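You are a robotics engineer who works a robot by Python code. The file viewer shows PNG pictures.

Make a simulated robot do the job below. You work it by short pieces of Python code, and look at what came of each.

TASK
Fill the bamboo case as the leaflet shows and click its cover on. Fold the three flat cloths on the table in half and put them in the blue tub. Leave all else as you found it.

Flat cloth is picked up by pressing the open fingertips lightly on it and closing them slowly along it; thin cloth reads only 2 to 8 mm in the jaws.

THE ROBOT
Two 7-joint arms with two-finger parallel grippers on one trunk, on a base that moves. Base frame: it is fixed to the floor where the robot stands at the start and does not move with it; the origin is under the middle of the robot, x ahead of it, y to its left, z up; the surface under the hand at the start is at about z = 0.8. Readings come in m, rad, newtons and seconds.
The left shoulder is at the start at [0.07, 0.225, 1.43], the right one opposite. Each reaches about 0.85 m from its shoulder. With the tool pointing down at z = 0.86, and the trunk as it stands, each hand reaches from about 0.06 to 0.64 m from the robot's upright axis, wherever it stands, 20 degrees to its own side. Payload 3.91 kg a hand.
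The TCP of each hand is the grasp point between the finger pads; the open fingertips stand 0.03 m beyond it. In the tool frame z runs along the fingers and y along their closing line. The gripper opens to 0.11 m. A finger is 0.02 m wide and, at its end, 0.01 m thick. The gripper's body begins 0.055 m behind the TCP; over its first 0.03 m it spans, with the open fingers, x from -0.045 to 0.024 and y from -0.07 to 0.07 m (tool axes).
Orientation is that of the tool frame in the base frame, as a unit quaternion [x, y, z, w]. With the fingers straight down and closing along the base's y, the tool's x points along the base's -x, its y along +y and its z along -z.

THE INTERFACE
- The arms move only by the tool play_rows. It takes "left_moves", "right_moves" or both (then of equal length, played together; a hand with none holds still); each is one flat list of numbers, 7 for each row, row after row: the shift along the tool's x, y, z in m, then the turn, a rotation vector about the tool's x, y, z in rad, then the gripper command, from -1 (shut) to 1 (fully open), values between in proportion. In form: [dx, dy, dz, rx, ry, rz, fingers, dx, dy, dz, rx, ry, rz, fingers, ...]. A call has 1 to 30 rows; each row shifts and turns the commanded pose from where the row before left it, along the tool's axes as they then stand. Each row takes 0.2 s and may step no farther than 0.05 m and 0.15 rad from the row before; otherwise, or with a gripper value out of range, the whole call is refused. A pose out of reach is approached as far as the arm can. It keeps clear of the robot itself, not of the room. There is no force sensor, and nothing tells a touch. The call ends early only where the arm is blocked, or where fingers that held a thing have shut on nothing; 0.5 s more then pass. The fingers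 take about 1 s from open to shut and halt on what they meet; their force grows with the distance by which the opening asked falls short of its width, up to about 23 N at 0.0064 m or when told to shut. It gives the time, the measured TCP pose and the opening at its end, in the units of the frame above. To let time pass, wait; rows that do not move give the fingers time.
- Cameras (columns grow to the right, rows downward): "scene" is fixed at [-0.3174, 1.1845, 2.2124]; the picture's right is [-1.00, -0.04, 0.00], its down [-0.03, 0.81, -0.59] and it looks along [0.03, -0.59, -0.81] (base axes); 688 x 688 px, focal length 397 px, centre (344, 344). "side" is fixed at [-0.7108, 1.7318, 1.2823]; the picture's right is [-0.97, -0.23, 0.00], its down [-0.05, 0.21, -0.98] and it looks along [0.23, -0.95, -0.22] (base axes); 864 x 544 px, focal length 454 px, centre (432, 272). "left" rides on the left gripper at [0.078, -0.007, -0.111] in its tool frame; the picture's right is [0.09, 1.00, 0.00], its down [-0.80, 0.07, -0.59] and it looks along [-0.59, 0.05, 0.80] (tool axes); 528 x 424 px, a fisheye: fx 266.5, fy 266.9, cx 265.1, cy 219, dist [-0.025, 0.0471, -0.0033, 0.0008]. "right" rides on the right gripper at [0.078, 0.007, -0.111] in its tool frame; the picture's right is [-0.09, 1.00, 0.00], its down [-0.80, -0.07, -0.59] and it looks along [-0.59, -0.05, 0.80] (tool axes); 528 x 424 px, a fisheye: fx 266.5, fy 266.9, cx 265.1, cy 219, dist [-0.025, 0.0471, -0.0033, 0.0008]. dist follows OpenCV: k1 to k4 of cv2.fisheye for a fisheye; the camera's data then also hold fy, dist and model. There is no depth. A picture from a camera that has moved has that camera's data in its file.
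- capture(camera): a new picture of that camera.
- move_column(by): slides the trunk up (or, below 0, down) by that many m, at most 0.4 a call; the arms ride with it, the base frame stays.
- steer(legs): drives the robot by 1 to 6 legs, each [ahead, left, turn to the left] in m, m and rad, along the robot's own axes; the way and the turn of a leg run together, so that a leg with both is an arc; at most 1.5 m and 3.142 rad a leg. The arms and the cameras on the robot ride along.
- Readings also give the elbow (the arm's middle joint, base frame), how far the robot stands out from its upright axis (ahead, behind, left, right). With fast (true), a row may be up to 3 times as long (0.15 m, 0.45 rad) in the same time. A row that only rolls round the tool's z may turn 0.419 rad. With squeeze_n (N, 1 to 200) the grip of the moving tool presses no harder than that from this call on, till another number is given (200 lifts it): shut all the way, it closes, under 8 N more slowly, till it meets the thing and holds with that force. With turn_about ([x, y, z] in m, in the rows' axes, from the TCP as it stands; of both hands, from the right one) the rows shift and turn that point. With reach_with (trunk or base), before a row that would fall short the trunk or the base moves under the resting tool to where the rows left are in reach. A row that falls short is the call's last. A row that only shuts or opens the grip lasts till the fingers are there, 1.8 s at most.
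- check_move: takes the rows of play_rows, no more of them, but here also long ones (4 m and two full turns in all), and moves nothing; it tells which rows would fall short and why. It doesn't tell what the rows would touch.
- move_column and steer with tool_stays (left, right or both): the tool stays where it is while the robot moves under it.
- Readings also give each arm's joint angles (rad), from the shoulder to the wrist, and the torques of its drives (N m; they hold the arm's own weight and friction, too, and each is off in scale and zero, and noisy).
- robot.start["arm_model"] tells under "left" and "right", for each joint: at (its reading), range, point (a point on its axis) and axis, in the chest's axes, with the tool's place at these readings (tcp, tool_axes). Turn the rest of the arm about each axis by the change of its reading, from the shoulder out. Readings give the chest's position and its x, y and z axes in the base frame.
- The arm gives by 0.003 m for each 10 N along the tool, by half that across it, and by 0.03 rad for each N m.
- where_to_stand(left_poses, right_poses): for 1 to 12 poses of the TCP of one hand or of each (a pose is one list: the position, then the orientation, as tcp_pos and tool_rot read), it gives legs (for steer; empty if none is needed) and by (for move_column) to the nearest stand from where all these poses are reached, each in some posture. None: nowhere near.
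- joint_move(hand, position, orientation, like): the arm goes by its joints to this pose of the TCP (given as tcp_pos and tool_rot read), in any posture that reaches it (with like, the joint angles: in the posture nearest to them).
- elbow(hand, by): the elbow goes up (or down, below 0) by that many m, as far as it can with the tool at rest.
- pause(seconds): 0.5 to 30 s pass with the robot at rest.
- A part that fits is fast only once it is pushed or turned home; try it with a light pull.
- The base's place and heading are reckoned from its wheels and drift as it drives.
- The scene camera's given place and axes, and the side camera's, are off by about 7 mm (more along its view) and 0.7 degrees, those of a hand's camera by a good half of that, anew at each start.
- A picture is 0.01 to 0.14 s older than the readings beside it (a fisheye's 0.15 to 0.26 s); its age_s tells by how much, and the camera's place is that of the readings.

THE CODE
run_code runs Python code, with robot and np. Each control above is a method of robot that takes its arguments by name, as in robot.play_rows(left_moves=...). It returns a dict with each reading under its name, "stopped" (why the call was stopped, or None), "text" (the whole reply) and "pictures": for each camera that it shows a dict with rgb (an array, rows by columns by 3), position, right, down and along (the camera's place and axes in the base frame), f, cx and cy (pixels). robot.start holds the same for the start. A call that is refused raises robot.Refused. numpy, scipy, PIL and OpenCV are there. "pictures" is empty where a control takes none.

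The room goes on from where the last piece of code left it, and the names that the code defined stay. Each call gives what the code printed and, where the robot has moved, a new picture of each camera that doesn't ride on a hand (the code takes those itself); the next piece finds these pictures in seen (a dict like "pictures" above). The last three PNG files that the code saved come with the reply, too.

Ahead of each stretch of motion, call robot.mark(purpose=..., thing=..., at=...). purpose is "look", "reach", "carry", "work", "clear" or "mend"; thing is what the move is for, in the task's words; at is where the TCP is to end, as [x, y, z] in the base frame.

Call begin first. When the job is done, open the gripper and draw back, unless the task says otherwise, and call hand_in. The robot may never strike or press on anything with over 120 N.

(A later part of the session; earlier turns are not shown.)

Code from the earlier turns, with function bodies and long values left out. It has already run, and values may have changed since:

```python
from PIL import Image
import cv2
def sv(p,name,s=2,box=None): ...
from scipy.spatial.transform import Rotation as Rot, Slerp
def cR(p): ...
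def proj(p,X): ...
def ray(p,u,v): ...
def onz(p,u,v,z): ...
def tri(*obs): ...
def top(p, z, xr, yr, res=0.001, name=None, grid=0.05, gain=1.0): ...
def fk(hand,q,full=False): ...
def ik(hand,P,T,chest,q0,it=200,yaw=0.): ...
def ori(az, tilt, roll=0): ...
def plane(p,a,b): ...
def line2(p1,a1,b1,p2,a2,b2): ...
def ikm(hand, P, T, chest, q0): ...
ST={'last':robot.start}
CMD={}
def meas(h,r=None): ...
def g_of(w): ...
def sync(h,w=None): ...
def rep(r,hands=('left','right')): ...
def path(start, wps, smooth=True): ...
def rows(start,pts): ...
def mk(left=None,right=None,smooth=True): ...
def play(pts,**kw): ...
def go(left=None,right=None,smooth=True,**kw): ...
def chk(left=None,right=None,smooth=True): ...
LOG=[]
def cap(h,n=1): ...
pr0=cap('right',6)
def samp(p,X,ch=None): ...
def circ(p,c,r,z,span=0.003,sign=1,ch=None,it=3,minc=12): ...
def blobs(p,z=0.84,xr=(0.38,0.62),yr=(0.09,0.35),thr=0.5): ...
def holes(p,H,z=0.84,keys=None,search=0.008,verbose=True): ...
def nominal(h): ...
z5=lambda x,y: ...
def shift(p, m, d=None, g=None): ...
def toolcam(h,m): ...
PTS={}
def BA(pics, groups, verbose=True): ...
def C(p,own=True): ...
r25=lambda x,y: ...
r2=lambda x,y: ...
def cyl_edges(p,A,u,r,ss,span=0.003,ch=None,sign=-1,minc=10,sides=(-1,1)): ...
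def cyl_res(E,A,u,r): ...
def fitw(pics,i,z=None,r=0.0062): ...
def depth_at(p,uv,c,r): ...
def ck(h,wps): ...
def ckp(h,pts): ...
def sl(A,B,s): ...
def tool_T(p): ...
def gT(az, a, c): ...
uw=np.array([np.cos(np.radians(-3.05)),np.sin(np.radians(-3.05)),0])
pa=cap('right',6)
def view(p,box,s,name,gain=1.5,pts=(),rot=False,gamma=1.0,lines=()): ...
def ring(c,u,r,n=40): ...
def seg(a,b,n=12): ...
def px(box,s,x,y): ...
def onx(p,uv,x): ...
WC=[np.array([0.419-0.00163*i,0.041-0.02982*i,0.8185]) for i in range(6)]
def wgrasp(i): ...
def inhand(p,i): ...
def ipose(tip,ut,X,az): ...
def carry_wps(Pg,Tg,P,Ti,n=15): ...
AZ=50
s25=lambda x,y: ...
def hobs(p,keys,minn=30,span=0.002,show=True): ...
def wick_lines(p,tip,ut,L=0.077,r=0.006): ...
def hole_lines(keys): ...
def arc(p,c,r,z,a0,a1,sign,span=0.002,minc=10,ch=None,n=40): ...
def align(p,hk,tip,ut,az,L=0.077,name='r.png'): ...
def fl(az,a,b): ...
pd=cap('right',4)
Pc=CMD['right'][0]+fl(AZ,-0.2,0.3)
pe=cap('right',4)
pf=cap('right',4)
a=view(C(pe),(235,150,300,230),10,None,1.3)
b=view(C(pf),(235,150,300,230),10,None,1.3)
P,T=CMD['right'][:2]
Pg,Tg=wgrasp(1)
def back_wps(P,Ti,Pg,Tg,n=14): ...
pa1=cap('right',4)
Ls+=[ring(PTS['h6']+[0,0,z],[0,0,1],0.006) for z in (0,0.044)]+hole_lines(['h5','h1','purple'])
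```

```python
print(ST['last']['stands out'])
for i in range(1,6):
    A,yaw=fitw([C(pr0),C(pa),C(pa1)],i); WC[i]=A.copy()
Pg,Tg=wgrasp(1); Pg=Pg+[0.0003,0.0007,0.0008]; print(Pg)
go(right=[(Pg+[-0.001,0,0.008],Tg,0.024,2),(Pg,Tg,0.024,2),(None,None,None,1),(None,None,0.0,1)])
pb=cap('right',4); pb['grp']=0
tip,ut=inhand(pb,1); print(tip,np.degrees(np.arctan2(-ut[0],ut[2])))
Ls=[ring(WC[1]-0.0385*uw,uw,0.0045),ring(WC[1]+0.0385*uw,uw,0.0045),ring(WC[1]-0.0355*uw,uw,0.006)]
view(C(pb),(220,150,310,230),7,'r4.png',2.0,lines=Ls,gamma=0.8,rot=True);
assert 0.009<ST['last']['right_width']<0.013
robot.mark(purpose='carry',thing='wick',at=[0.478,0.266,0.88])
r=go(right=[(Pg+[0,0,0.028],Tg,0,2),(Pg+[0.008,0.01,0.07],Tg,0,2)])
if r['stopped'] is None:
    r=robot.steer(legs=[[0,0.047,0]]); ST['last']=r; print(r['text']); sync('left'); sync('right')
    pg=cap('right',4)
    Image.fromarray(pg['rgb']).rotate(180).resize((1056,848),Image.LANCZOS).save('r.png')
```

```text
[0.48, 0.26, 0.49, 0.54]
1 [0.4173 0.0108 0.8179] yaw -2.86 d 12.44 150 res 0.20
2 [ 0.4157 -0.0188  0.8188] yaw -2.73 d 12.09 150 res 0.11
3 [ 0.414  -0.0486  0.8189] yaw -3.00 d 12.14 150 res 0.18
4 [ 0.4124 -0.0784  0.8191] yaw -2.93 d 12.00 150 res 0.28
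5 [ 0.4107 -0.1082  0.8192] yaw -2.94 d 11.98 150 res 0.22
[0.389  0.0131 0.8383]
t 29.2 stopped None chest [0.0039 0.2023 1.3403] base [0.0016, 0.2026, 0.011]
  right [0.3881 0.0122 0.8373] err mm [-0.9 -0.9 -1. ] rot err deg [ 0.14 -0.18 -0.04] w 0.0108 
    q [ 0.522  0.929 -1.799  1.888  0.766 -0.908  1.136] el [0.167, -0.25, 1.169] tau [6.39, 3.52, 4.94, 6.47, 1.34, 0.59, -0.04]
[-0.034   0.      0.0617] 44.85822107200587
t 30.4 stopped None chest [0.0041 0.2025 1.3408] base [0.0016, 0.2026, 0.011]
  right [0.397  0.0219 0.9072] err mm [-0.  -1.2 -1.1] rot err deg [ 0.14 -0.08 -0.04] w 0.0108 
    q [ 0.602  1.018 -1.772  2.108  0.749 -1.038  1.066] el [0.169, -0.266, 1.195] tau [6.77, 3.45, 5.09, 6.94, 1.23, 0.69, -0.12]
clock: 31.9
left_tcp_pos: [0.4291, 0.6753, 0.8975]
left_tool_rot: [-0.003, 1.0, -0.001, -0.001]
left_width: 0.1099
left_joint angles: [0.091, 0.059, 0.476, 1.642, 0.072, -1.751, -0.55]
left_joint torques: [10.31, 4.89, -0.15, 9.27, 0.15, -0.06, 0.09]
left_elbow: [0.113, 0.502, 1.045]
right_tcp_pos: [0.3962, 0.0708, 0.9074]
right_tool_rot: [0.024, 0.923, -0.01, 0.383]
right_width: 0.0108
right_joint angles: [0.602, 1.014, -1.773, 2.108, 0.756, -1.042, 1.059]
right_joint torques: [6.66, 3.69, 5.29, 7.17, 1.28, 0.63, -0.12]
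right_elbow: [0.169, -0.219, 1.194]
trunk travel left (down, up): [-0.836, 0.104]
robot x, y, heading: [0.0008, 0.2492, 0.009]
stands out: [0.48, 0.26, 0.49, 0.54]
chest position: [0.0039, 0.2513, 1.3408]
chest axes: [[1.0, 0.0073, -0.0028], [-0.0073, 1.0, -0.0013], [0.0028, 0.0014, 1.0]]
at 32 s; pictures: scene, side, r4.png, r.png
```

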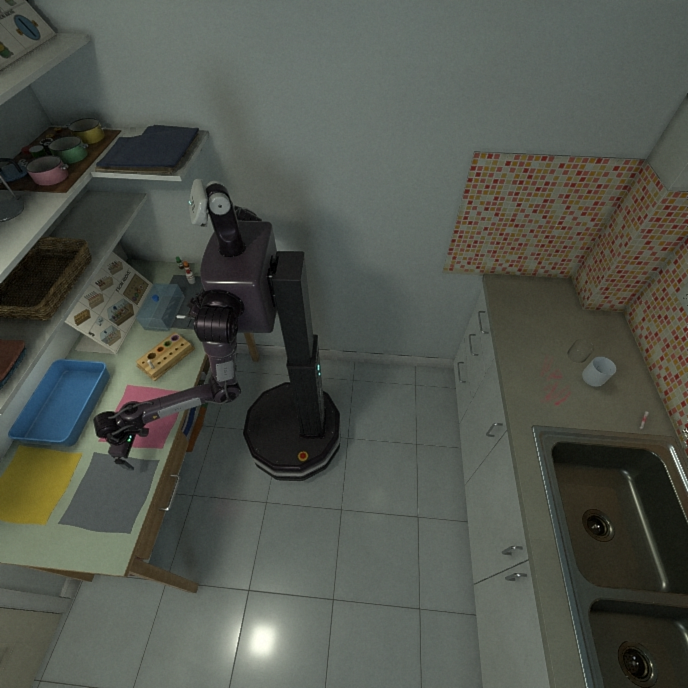

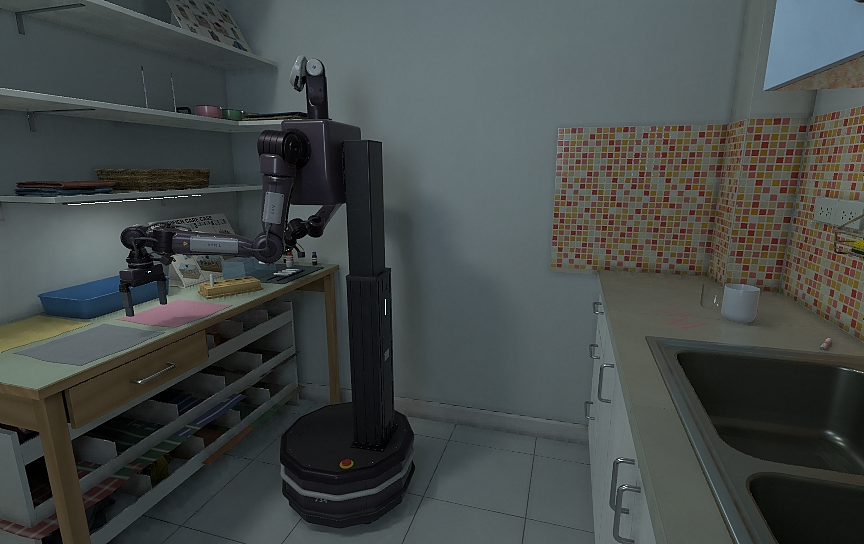

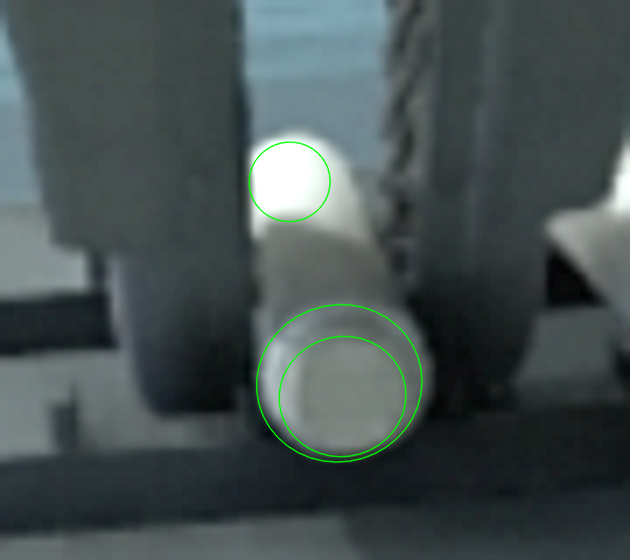

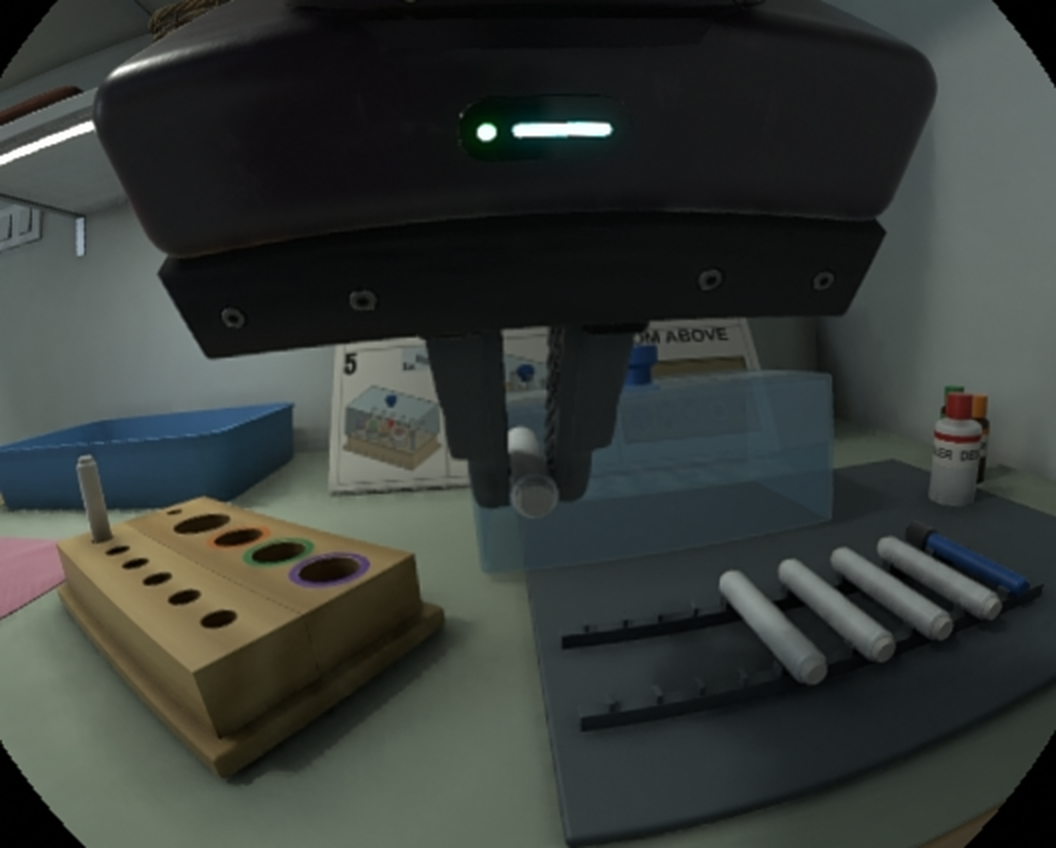

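```python
pg['grp']=0
o=hobs(pg,['h1','h2','h3','h4','purple','green','big'],span=0.003)
for i in range(2,6): fitw([C(pg)],i,WC[i][2])
def tocarry(P,Ti,n=16):
    P0,T0=CMD['right'][:2]
    return [(P0+(P-P0)*[0.1,0.1,0]+[0,0,0.02],sl(T0,Ti,0.12),0,2),(P+(P0-P)*[0.08,0.08,0]+[0,0,0.03],sl(T0,Ti,0.95),0,n),(P,Ti,0,3)]
for az in (40,50,60):
    P,Ti=ipose(tip,ut,PTS['h5']+[0,0,0.008],az)
    print(az,ckp('right',path(CMD['right'],tocarry(P,Ti)+[(P-[0,0,0.037],Ti,0,3)])))
```

```text
h1 [1.38 1.81] d 14.07 72 0.10
   h2 [1.3 1.8] d 14.07 63 0.19
   h3 [1.27 1.81] d 14.10 52 0.21
   h4 [1.29 2.05] d 13.93 52 0.21
   purple [1.6  1.75] d 26.05 58 0.19
   green [1.37 1.91] d 26.08 45 0.34
   big [0.77 1.47] d 35.08 35 0.56
2 [ 0.4157 -0.0172  0.8188] yaw -2.89 d 12.02 50 res 0.09
3 [ 0.414  -0.0469  0.8189] yaw -2.95 d 11.87 50 res 0.08
4 [ 0.4124 -0.0766  0.8191] yaw -2.83 d 11.91 50 res 0.08
5 [ 0.4107 -0.1064  0.8192] yaw -2.97 d 11.98 50 res 0.08
40 every row is in reach
50 every row is in reach
60 right hand would fall short: row 17, 18 (row 17: the arm would meet the robot's body; short by 0.006 m and 0.087 rad; another posture of the
at 32 s; pictures: scene, side
```

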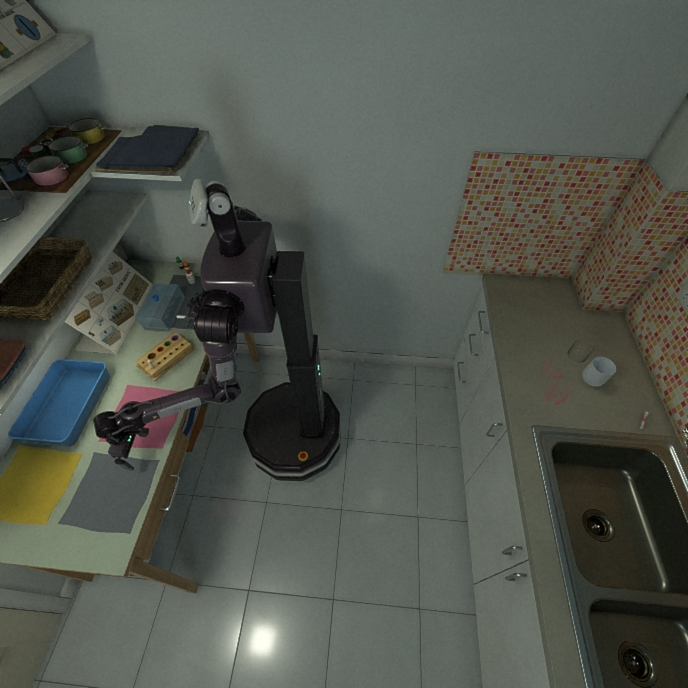

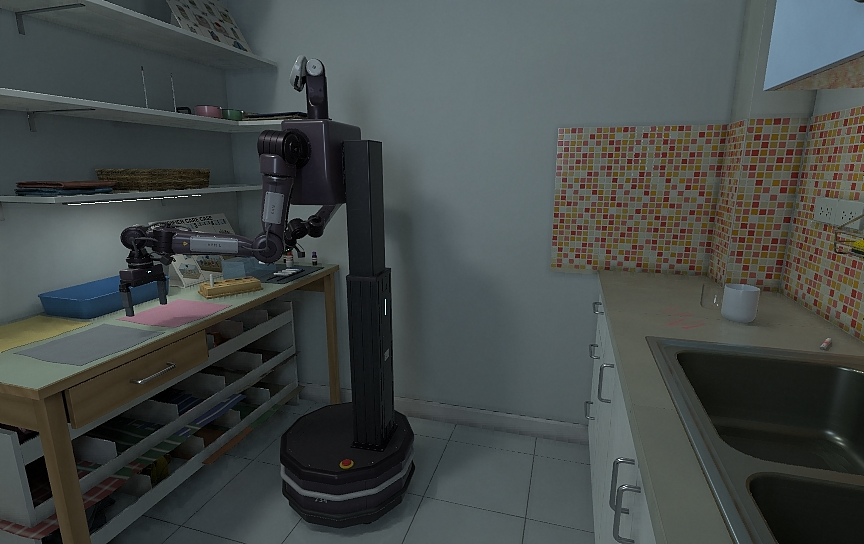

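```python
def reframe(dx,dy,keep=()):
    for k in PTS: PTS[k]=PTS[k]+[dx,dy,0]
    for i in range(6): WC[i]=WC[i]+[dx,dy,0]
    for p in LOG:
        if 'hand' in p and not any(p is q for q in keep):
            p['g']=(p['g'] if p.get('g') is not None else np.zeros(3))+[dx,dy,0]
            if p.get('grp')==0: p['grp']=4
reframe(0.0007,0.0016,[pg])
AZ=45
P,Ti=ipose(tip,ut,PTS['h5']+[0,0,0.007],AZ)
r=go(right=tocarry(P,Ti))
pc1=cap('right',4); pc1['grp']=0
h_,w_,t_=align(pc1,'h5',tip,ut,AZ)
hobs(pc1,['brush','big','h4','orange']);
```

```text
Traceback (most recent call last):
  File "code31", line 12, in <module>
    r=go(right=tocarry(P,Ti))
  File "code8", line 51, in go
    def go(left=None,right=None,smooth=True,**kw): return play(mk(left,right,smooth),**kw)
                                                          ~~~~^^^^^^^^^^^^^^^^^^^^^^^^^^^^
  File "code8", line 43, in play
    for h in pts: rows(CMD[h],pts[h])
                  ~~~~^^^^^^^^^^^^^^^
  File "code8", line 33, in rows
    assert np.linalg.norm(d)<=0.0499 and np.linalg.norm(r)<=0.1499,('step',len(out)//7,np.linalg.norm(d),np.linalg.norm(r))
           ^^^^^^^^^^^^^^^^^^^^^^^^^^^^^^^^^^^^^^^^^^^^^^^^^^^^^^^
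AssertionError: ('step', 0, np.float64(0.016171452618026737), np.float64(0.15348318651218013))
at 32 s; pictures: none, as the robot has not moved
```

```python
_path=path
def path(start,wps,smooth=True):
    wps=[list(w) for w in wps]
    for it in range(60):
        pts=_path(start,wps,smooth); prev=start; bad=None
        for i,q in enumerate(pts):
            if np.linalg.norm(q[0]-prev[0])>0.049 or Rot.from_matrix(prev[1].T@q[1]).magnitude()>0.149: bad=i; break
            prev=q
        if bad is None: return pts
        k=int(np.searchsorted(np.cumsum([w[3] for w in wps]),bad+1)); wps[k][3]+=1
    raise RuntimeError('path')
r=go(right=tocarry(P,Ti,15))
pc1=cap('right',4); pc1['grp']=0
h_,w_,t_=align(pc1,'h5',tip,ut,AZ)
hobs(pc1,['brush','big','h4','orange']);
```

```text
t 36.6 stopped None chest [0.0037 0.2511 1.3405] base [0.0008, 0.2489, 0.009]
  right [0.4766 0.2687 0.914 ] err mm [-0.5 -0.2  0.1] rot err deg [-0.03 -0.3  -0.29] w 0.0108 
    q [-0.185 -0.159 -0.211  1.768 -0.426 -0.918  2.916] el [0.036, 0.076, 1.047] tau [6.91, -3.96, -2.14, 11.15, -0.29, 1.12, -0.02]
tip height mm 7.2 model tip-hole (fwd,left) [-0.1  -0.14]
hole seen-model [0.47 0.49] 40
tip seen-model [0.93 0.44] 40
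top seen-model [0.42 0.2 ] 40
tip-hole [ 0.35 -0.18]
top-tip [-0.87  0.05]
   brush [0.15 0.44] d 10.92 72 0.07
   big [-0.17  0.67] d 35.85 72 0.13
   h4 [0.07 0.84] d 14.41 35 0.07
   orange [-0.55  0.66] d 26.87 46 0.13
at 37 s; pictures: scene, side, r.png
```

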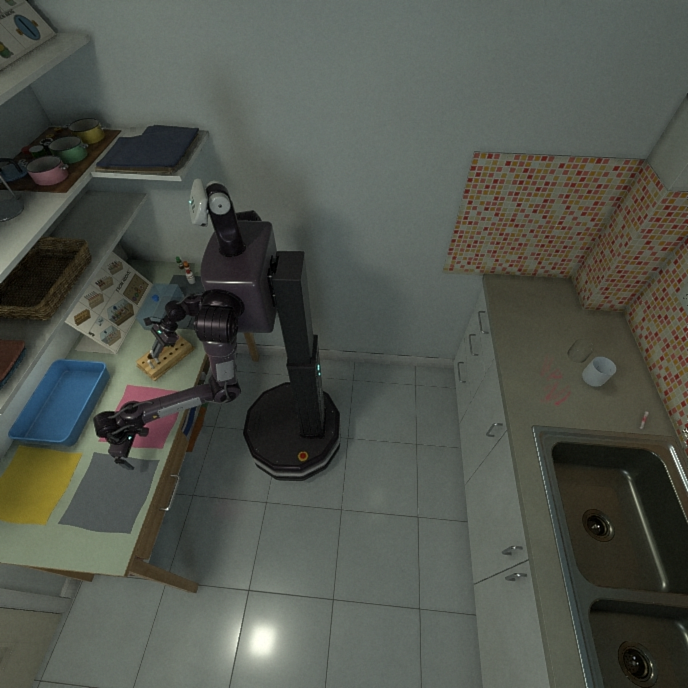

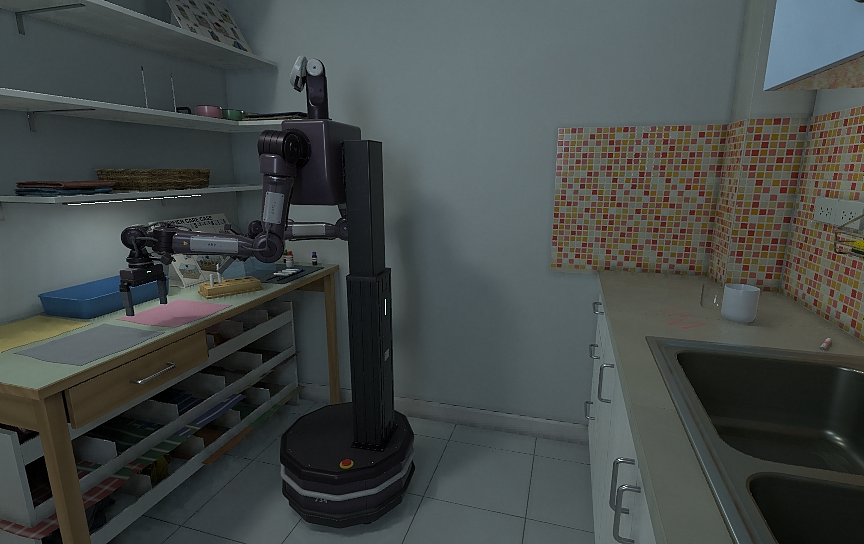

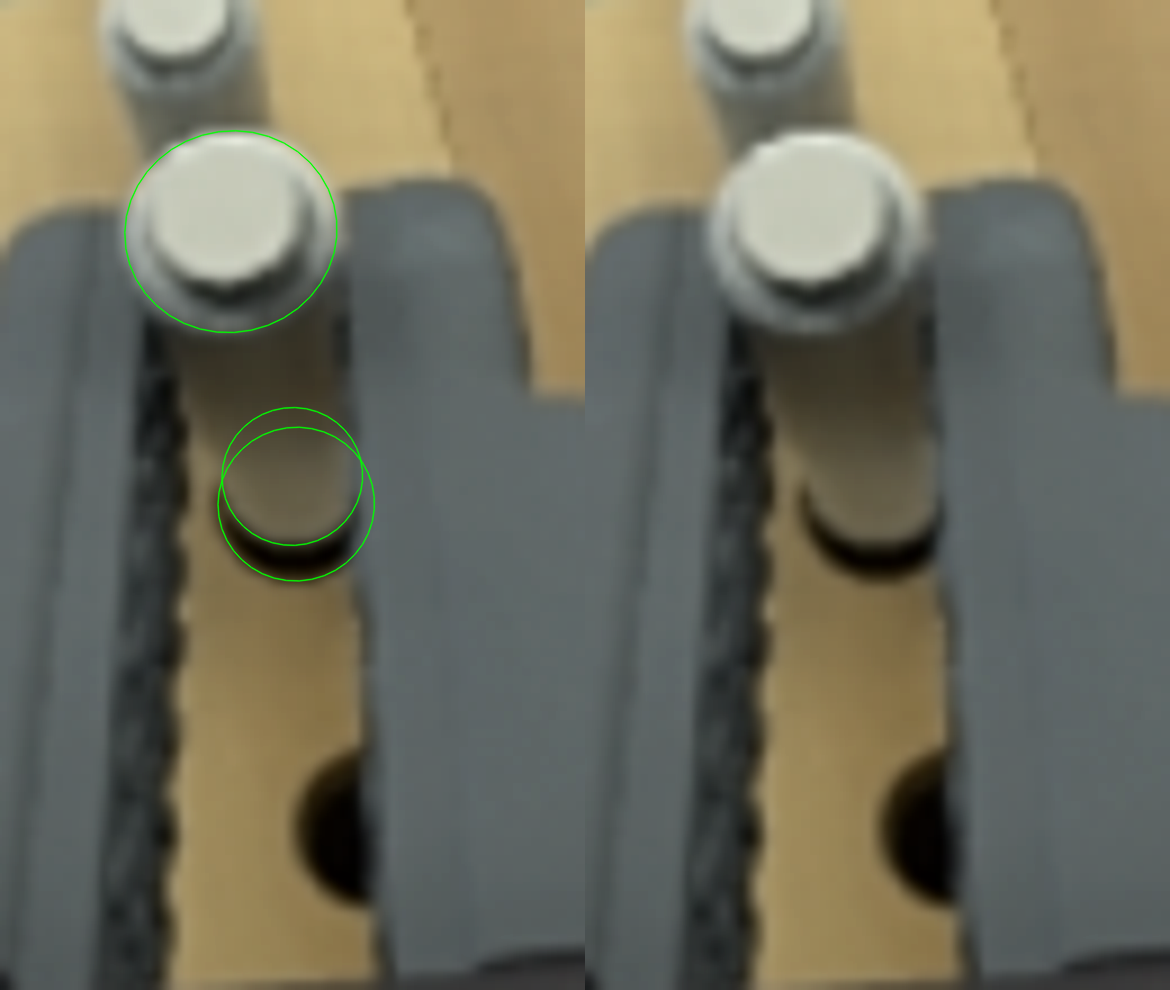

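```python
def insert(corr,depth,name='r4.png'):
    Pc=CMD['right'][0]+corr
    r=go(right=[(Pc-[0,0,0.004],None,None,1),(Pc-[0,0,0.012],None,None,2),(Pc-[0,0,depth],None,None,3)])
    e=meas('right')[0]-CMD['right'][0]
    p=cap('right',2); p['grp']=0
    ok=r['stopped'] is None and e[2]<0.0012 and np.linalg.norm(e[:2])<0.002
    return ok,p
def topshift(p,q):
    a=cv2.cvtColor(p['rgb'],cv2.COLOR_RGB2GRAY)[160:192,244:276].astype(np.float32); b=cv2.cvtColor(q['rgb'],cv2.COLOR_RGB2GRAY)[166:186,250:270].astype(np.float32)
    m=cv2.matchTemplate(a,b,cv2.TM_CCOEFF_NORMED); j=np.unravel_index(m.argmax(),m.shape); return np.array(j)-6,m.max()
def finish_wick(pc,h_,w_,nxt):
    corr=np.r_[h_-w_,0]; assert np.linalg.norm(corr)<0.0025
    ok,pe=insert(corr,0.035); s=topshift(pe,pc); print('ok',ok,'slip px',s)
    a=view(C(pe),(225,130,330,250),5,None,1.3)
    if not(ok and np.abs(s[0]).max()<=1): Image.fromarray(a).save('r4.png'); return None
    robot.mark(purpose='clear',thing='wick',at=list(map(float,CMD['right'][0]+[0,0,0.04])))
    go(right=[(None,None,0.024,1)])
    pf=cap('right',2); pf['grp']=0
    Image.fromarray(np.hstack([a,view(C(pf),(225,130,330,250),5,None,1.3)])).save('r4.png')
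    if nxt is None: return pf
    P,T=CMD['right'][:2]; Pg,Tg=wgrasp(nxt); wp=back_wps(P,T,Pg,Tg)
    t=ckp('right',path(CMD['right'],wp)); print(t)
    if 'every' not in t: return None
    robot.mark(purpose='reach',thing='wick',at=list(map(float,Pg)))
    r=go(right=wp); print(r['stands out'])
    pa=cap('right',4); pa['grp']=0; Ls=[]
    for i in range(nxt,6): Ls+=[ring(WC[i]-0.0385*uw,uw,0.0043),ring(WC[i]+0.0385*uw,uw,0.0043)]
    view(C(pa),(60,100,528,270),2.5,'r.png',1.5,lines=Ls,rot=True)
    fitw([C(pa)],nxt,WC[nxt][2]); print(WC[nxt])
    return pa
pa2=finish_wick(pc1,h_,w_,2)
```

```text
t 38.9 stopped None chest [0.0037 0.2509 1.3407] base [0.0008, 0.2489, 0.009]
  right [0.4767 0.2669 0.879 ] err mm [ 0.  -1.8  0.1] rot err deg [-0.11 -0.22 -0.18] w 0.0108 
    q [-0.173 -0.134 -0.211  1.67  -0.405 -0.826  2.894] el [0.039, 0.069, 1.045] tau [6.22, -3.44, -2.65, 11.18, -0.37, 1.06, -0.05]
ok True slip px (array([0, 0]), np.float32(0.98838025))
t 39.7 stopped None chest [0.0037 0.2509 1.3407] base [0.0008, 0.2489, 0.009]
  right [0.4767 0.2667 0.8793] err mm [ 0.  -2.   0.4] rot err deg [-0.16 -0.08 -0.2 ] w 0.0238 
    q [-0.173 -0.134 -0.211  1.67  -0.407 -0.827  2.896] el [0.039, 0.069, 1.045] tau [6.27, -3.16, -2.89, 10.84, -0.23, 1.02, -0.07]
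every row is in reach
t 45.0 stopped None chest [0.0032 0.249  1.3409] base [0.0008, 0.2489, 0.009]
  right [ 0.3841 -0.0169  0.866 ] err mm [-0.7 -1.2 -0.4] rot err deg [-0.17  0.08 -0.17] w 0.0238 
    q [-0.258  1.077 -0.84   2.021  0.487 -0.693  0.96 ] el [0.047, -0.233, 1.188] tau [4.19, 5.19, 4.87, 7.74, 1.34, 0.57, -0.14]
[0.48, 0.26, 0.49, 0.56]
2 [ 0.4157 -0.0179  0.8188] yaw -3.05 d 12.20 50 res 0.08
[ 0.4164 -0.0172  0.8188]
at 45 s; pictures: scene, side, r4.png, r.png
```

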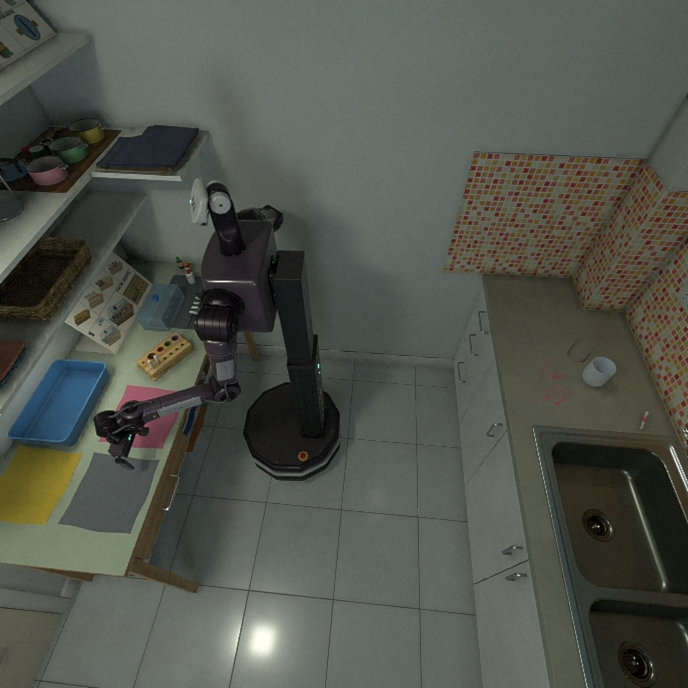

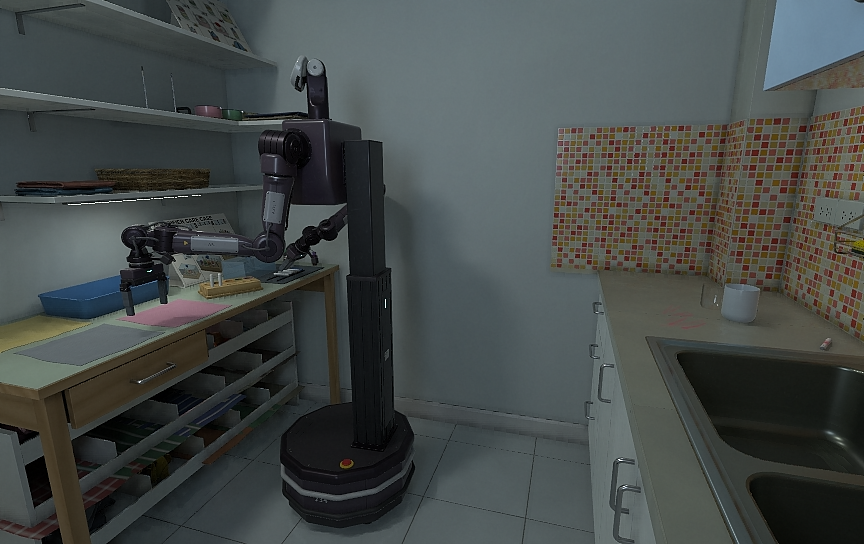

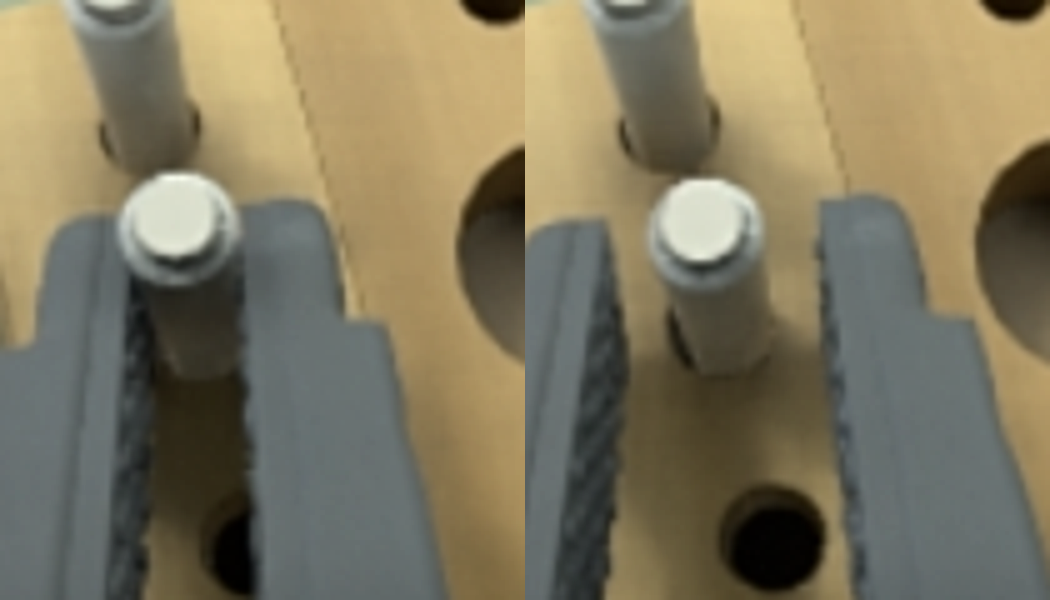

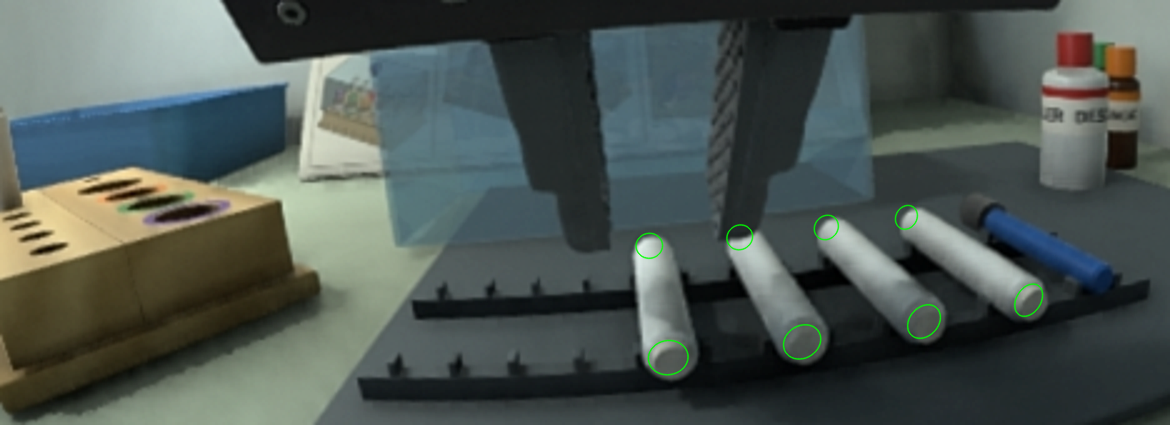

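```python
def carry_wps(Pg,Tg,P,Ti,n=15):
    return [(Pg+[0,0,0.028],Tg,0,2),(Pg+(P-Pg)*[0.12,0.12,0]+[0,0,0.085],sl(Tg,Ti,0.14),0,3),(P+(Pg-P)*[0.03,0.03,0]+[0,0,0.034],sl(Tg,Ti,0.97),0,n),(P+[0,0,0.018],Ti,0,1),(P,Ti,0,2)]
def take_wick(i,hk,pa,azs=(45,40,35,30,25,50,20)):
    global tip,ut,AZ
    A,yaw=fitw([C(pa)],i,WC[i][2]); WC[i][1]=A[1]
    e=meas('right')[0]-CMD['right'][0]
    Pg,Tg=wgrasp(i); Pg=Pg-0.7*np.clip(e,-0.0015,0.0015)+[0,0,0.0003]
    r=go(right=[(Pg+[-0.001,0,0.008],Tg,0.024,2),(Pg,Tg,0.024,2),(None,None,None,1),(None,None,0.0,1)])
    pb=cap('right',2); pb['grp']=0
    tip,ut=inhand(pb,i); print(tip,np.degrees(np.arctan2(-ut[0],ut[2])))
    assert r['stopped'] is None and 0.009<r['right_width']<0.013
    for az in azs:
        P,Ti=ipose(tip,ut,PTS[hk]+[0,0,0.003]+fl(az,-0.3,0),az); wp=carry_wps(Pg,Tg,P,Ti)
        t=ckp('right',path(CMD['right'],wp+[(P-[0,0,0.033],Ti,0,2)])); print(az,t)
        if 'every' in t: break
    else: return None
    AZ=az
    robot.mark(purpose='carry',thing='wick',at=list(map(float,P-[0,0,0.032])))
    r=go(right=wp)
    pc=cap('right',4); pc['grp']=0
    return (pc,)+align(pc,hk,tip,ut,AZ)
res=take_wick(2,'h4',pa2)
hobs(res[0],['brush','big','h3','orange']);
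```

```text
2 [ 0.4157 -0.0179  0.8188] yaw -3.05 d 12.20 50 res 0.08
t 47.2 stopped None chest [0.0032 0.249  1.3409] base [0.0008, 0.2489, 0.009]
  right [ 0.387  -0.017   0.8384] err mm [-1.3 -1.4 -0.6] rot err deg [-0.08 -0.28 -0.13] w 0.0108 
    q [-0.239  1.004 -0.859  1.918  0.494 -0.632  0.935] el [0.045, -0.22, 1.169] tau [4.04, 5.35, 4.68, 7.51, 1.33, 0.68, -0.11]
[-0.0338  0.      0.062 ] 44.70103266846534
45 every row is in reach
t 53.0 stopped None chest [0.0036 0.2509 1.3404] base [0.0008, 0.2489, 0.009]
  right [0.4586 0.2421 0.9095] err mm [-0.8 -2.  -0.5] rot err deg [ 0.   -0.05 -0.15] w 0.0108 
    q [-0.253 -0.154 -0.134  1.833 -0.529 -0.915  2.936] el [0.017, 0.073, 1.049] tau [5.08, -3.24, -2.87, 11.23, -0.34, 1.09, -0.05]
tip height mm 2.5 model tip-hole (fwd,left) [-2.17 -0.99]
hole seen-model [-0.43 -0.55] 40
tip seen-model [1.93 0.31] 40
top seen-model [1.64 0.17] 40
tip-hole [ 0.18 -0.12]
top-tip [-0.42 -0.01]
   brush [ 0.52 -0.58] d 10.95 72 0.07
   big [ 0.36 -0.83] d 36.04 72 0.10
   h3 [ 0.07 -1.06] d 14.18 34 0.07
   orange [ 0.2  -1.02] d 26.85 72 0.07
at 53 s; pictures: scene, side, r.png
```

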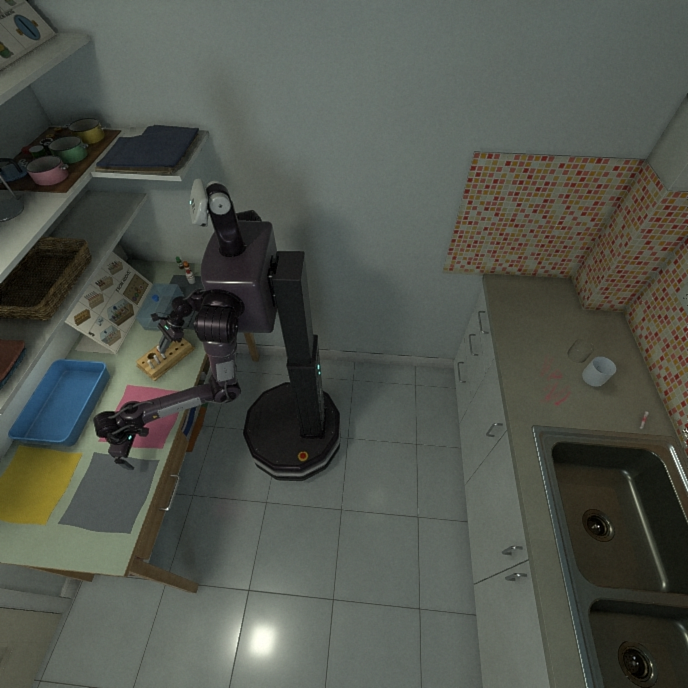

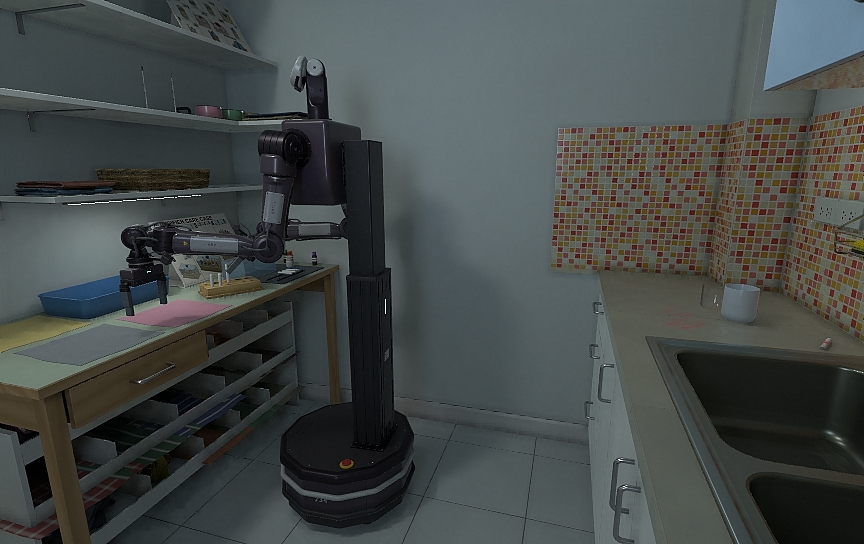

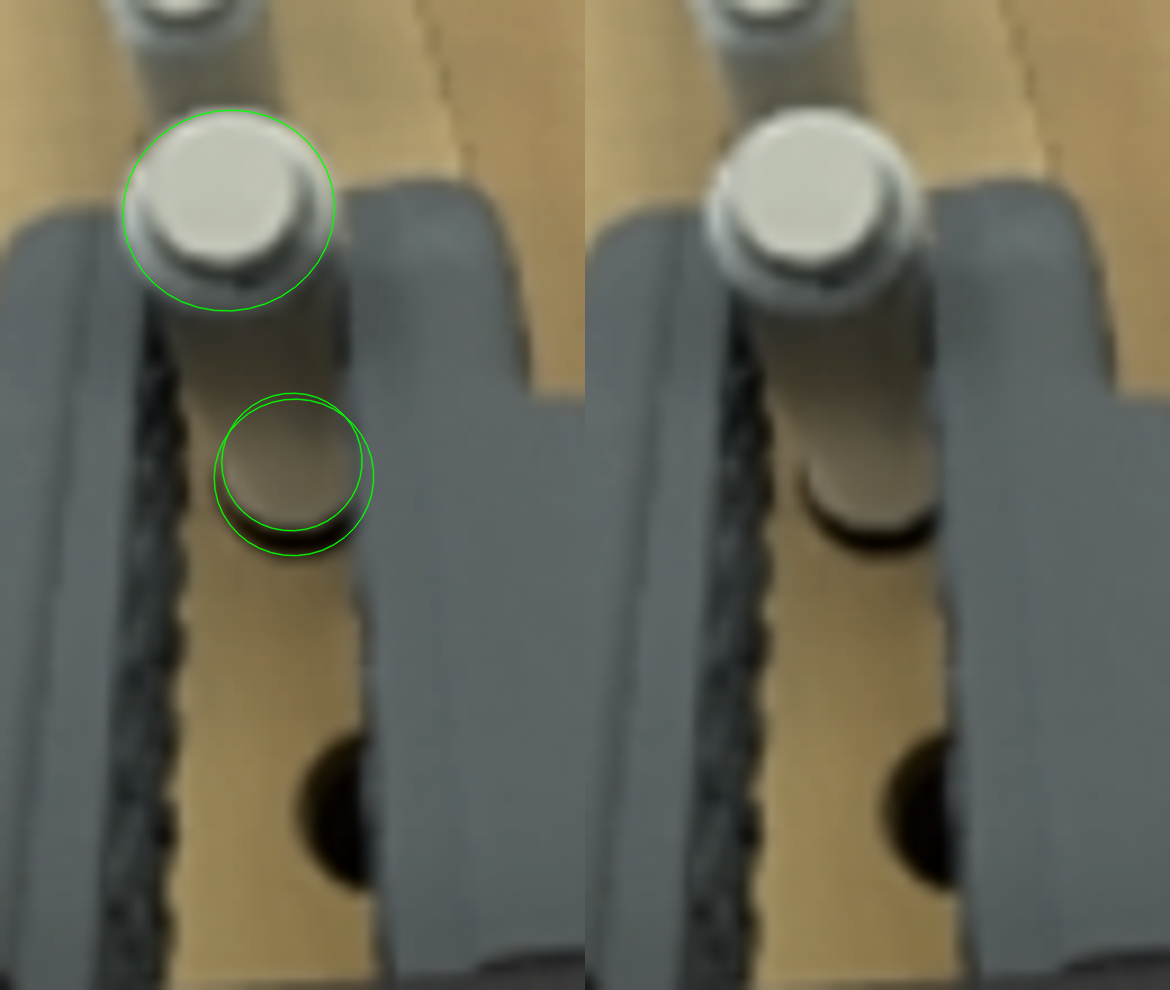

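```python
def insert(corr,depth,h='right'):
    e0=meas(h)[0]-CMD[h][0]; Pc=CMD[h][0]+corr
    r=go(**{h:[(Pc-[0,0,0.003],None,None,1),(Pc-[0,0,0.009],None,None,1),(Pc-[0,0,depth],None,None,3)]})
    e=meas(h)[0]-CMD[h][0]-e0
    p=cap(h,2); p['grp']=0
    return r['stopped'] is None and e[2]<0.0015 and np.linalg.norm(e[:2])<0.0025,p
def finish_wick(pc,h_,w_,t_,nxt):
    corr=np.r_[h_-w_,0]; assert np.linalg.norm(corr)<0.0025
    ok,pe=insert(corr,0.031); s=topshift(pe,pc); print('ok',ok,'slip px',s)
    a=view(C(pe),(225,130,330,250),4,None,1.3)
    if not(ok and np.abs(s[0]).max()<=1): Image.fromarray(a).save('r4.png'); return None
    robot.mark(purpose='clear',thing='wick',at=list(map(float,CMD['right'][0]+[0,0,0.04])))
    go(right=[(None,None,0.024,1)])
    pf=cap('right',2); pf['grp']=0
    Image.fromarray(np.hstack([a,view(C(pf),(225,130,330,250),4,None,1.3)])).save('r4.png')
    if nxt is None: return pf
    P,T=CMD['right'][:2]; Pg,Tg=wgrasp(nxt); wp=back_wps(P,T,Pg,Tg)
    t=ckp('right',path(CMD['right'],wp)); print(t)
    if 'every' not in t: return None
    robot.mark(purpose='reach',thing='wick',at=list(map(float,Pg)))
    r=go(right=wp); print(r['stands out'])
    pa=cap('right',4); pa['grp']=0; Ls=[]
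    for i in range(nxt,6): Ls+=[ring(WC[i]-0.0385*uw,uw,0.0043),ring(WC[i]+0.0385*uw,uw,0.0043)]
    view(C(pa),(60,100,528,270),2,'r5.png',1.5,lines=Ls,rot=True)
    return pa if r['stopped'] is None else None
pa3=finish_wick(*res,3)
res=take_wick(3,'h3',pa3)
```

```text
t 54.5 stopped None chest [0.0036 0.2508 1.3404] base [0.0008, 0.2489, 0.009]
  right [0.4589 0.2426 0.8783] err mm [-0.3 -1.4 -0.7] rot err deg [-0.05 -0.07 -0.28] w 0.0108 
    q [-0.248 -0.141 -0.136  1.742 -0.485 -0.834  2.887] el [0.018, 0.07, 1.048] tau [5.79, -2.64, -3.0, 10.92, -0.29, 1.25, -0.13]
ok True slip px (array([0, 0]), np.float32(0.9966167))
t 55.2 stopped None chest [0.0036 0.2509 1.3404] base [0.0008, 0.2489, 0.009]
  right [0.459  0.2424 0.8787] err mm [-0.2 -1.6 -0.3] rot err deg [-0.11  0.06 -0.31] w 0.0238 
    q [-0.246 -0.141 -0.136  1.744 -0.485 -0.836  2.887] el [0.018, 0.07, 1.048] tau [5.42, -2.87, -2.88, 11.08, -0.36, 1.13, -0.06]
every row is in reach
t 60.8 stopped None chest [0.0031 0.2489 1.3407] base [0.0008, 0.2489, 0.009]
  right [ 0.3828 -0.047   0.8662] err mm [-0.3 -1.6 -0.3] rot err deg [ 0.25 -0.08  0.  ] w 0.0238 
    q [-0.489  1.052 -0.541  2.014  0.365 -0.599  0.955] el [0.014, -0.231, 1.194] tau [3.05, 5.19, 4.56, 7.66, 1.38, 0.55, -0.16]
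[0.48, 0.26, 0.49, 0.56]
3 [ 0.414  -0.0486  0.8189] yaw -3.01 d 12.31 50 res 0.09
t 62.7 stopped None chest [0.0031 0.2489 1.3407] base [0.0008, 0.2489, 0.009]
  right [ 0.3857 -0.0478  0.8388] err mm [-0.6 -1.8 -0.2] rot err deg [-0.11 -0.07 -0.02] w 0.0108 
    q [-0.442  0.974 -0.578  1.916  0.363 -0.552  0.913] el [0.013, -0.218, 1.173] tau [2.72, 5.39, 5.26, 7.55, 1.25, 0.8, -0.05]
[-0.0336  0.      0.0618] 44.95578257639289
45 every row is in reach
t 68.2 stopped None chest [0.0034 0.2507 1.3409] base [0.0008, 0.2489, 0.009]
  right [0.4412 0.2177 0.9094] err mm [-0.7 -1.8 -0.2] rot err deg [-0.08 -0.11 -0.14] w 0.0108 
    q [-0.312 -0.138 -0.065  1.894 -0.637 -0.892  2.976] el [-0.001, 0.067, 1.052] tau [4.89, -2.58, -2.49, 11.29, -0.26, 1.1, -0.01]
tip height mm 2.8 model tip-hole (fwd,left) [-1.87 -1.04]
hole seen-model [-0.77 -0.56] 40
tip seen-model [1.93 0.62] 40
top seen-model [1.73 0.44] 39
tip-hole [0.81 0.16]
top-tip [-0.39  0.12]
at 68 s; pictures: scene, side, r4.png, r5.png, r.png
```

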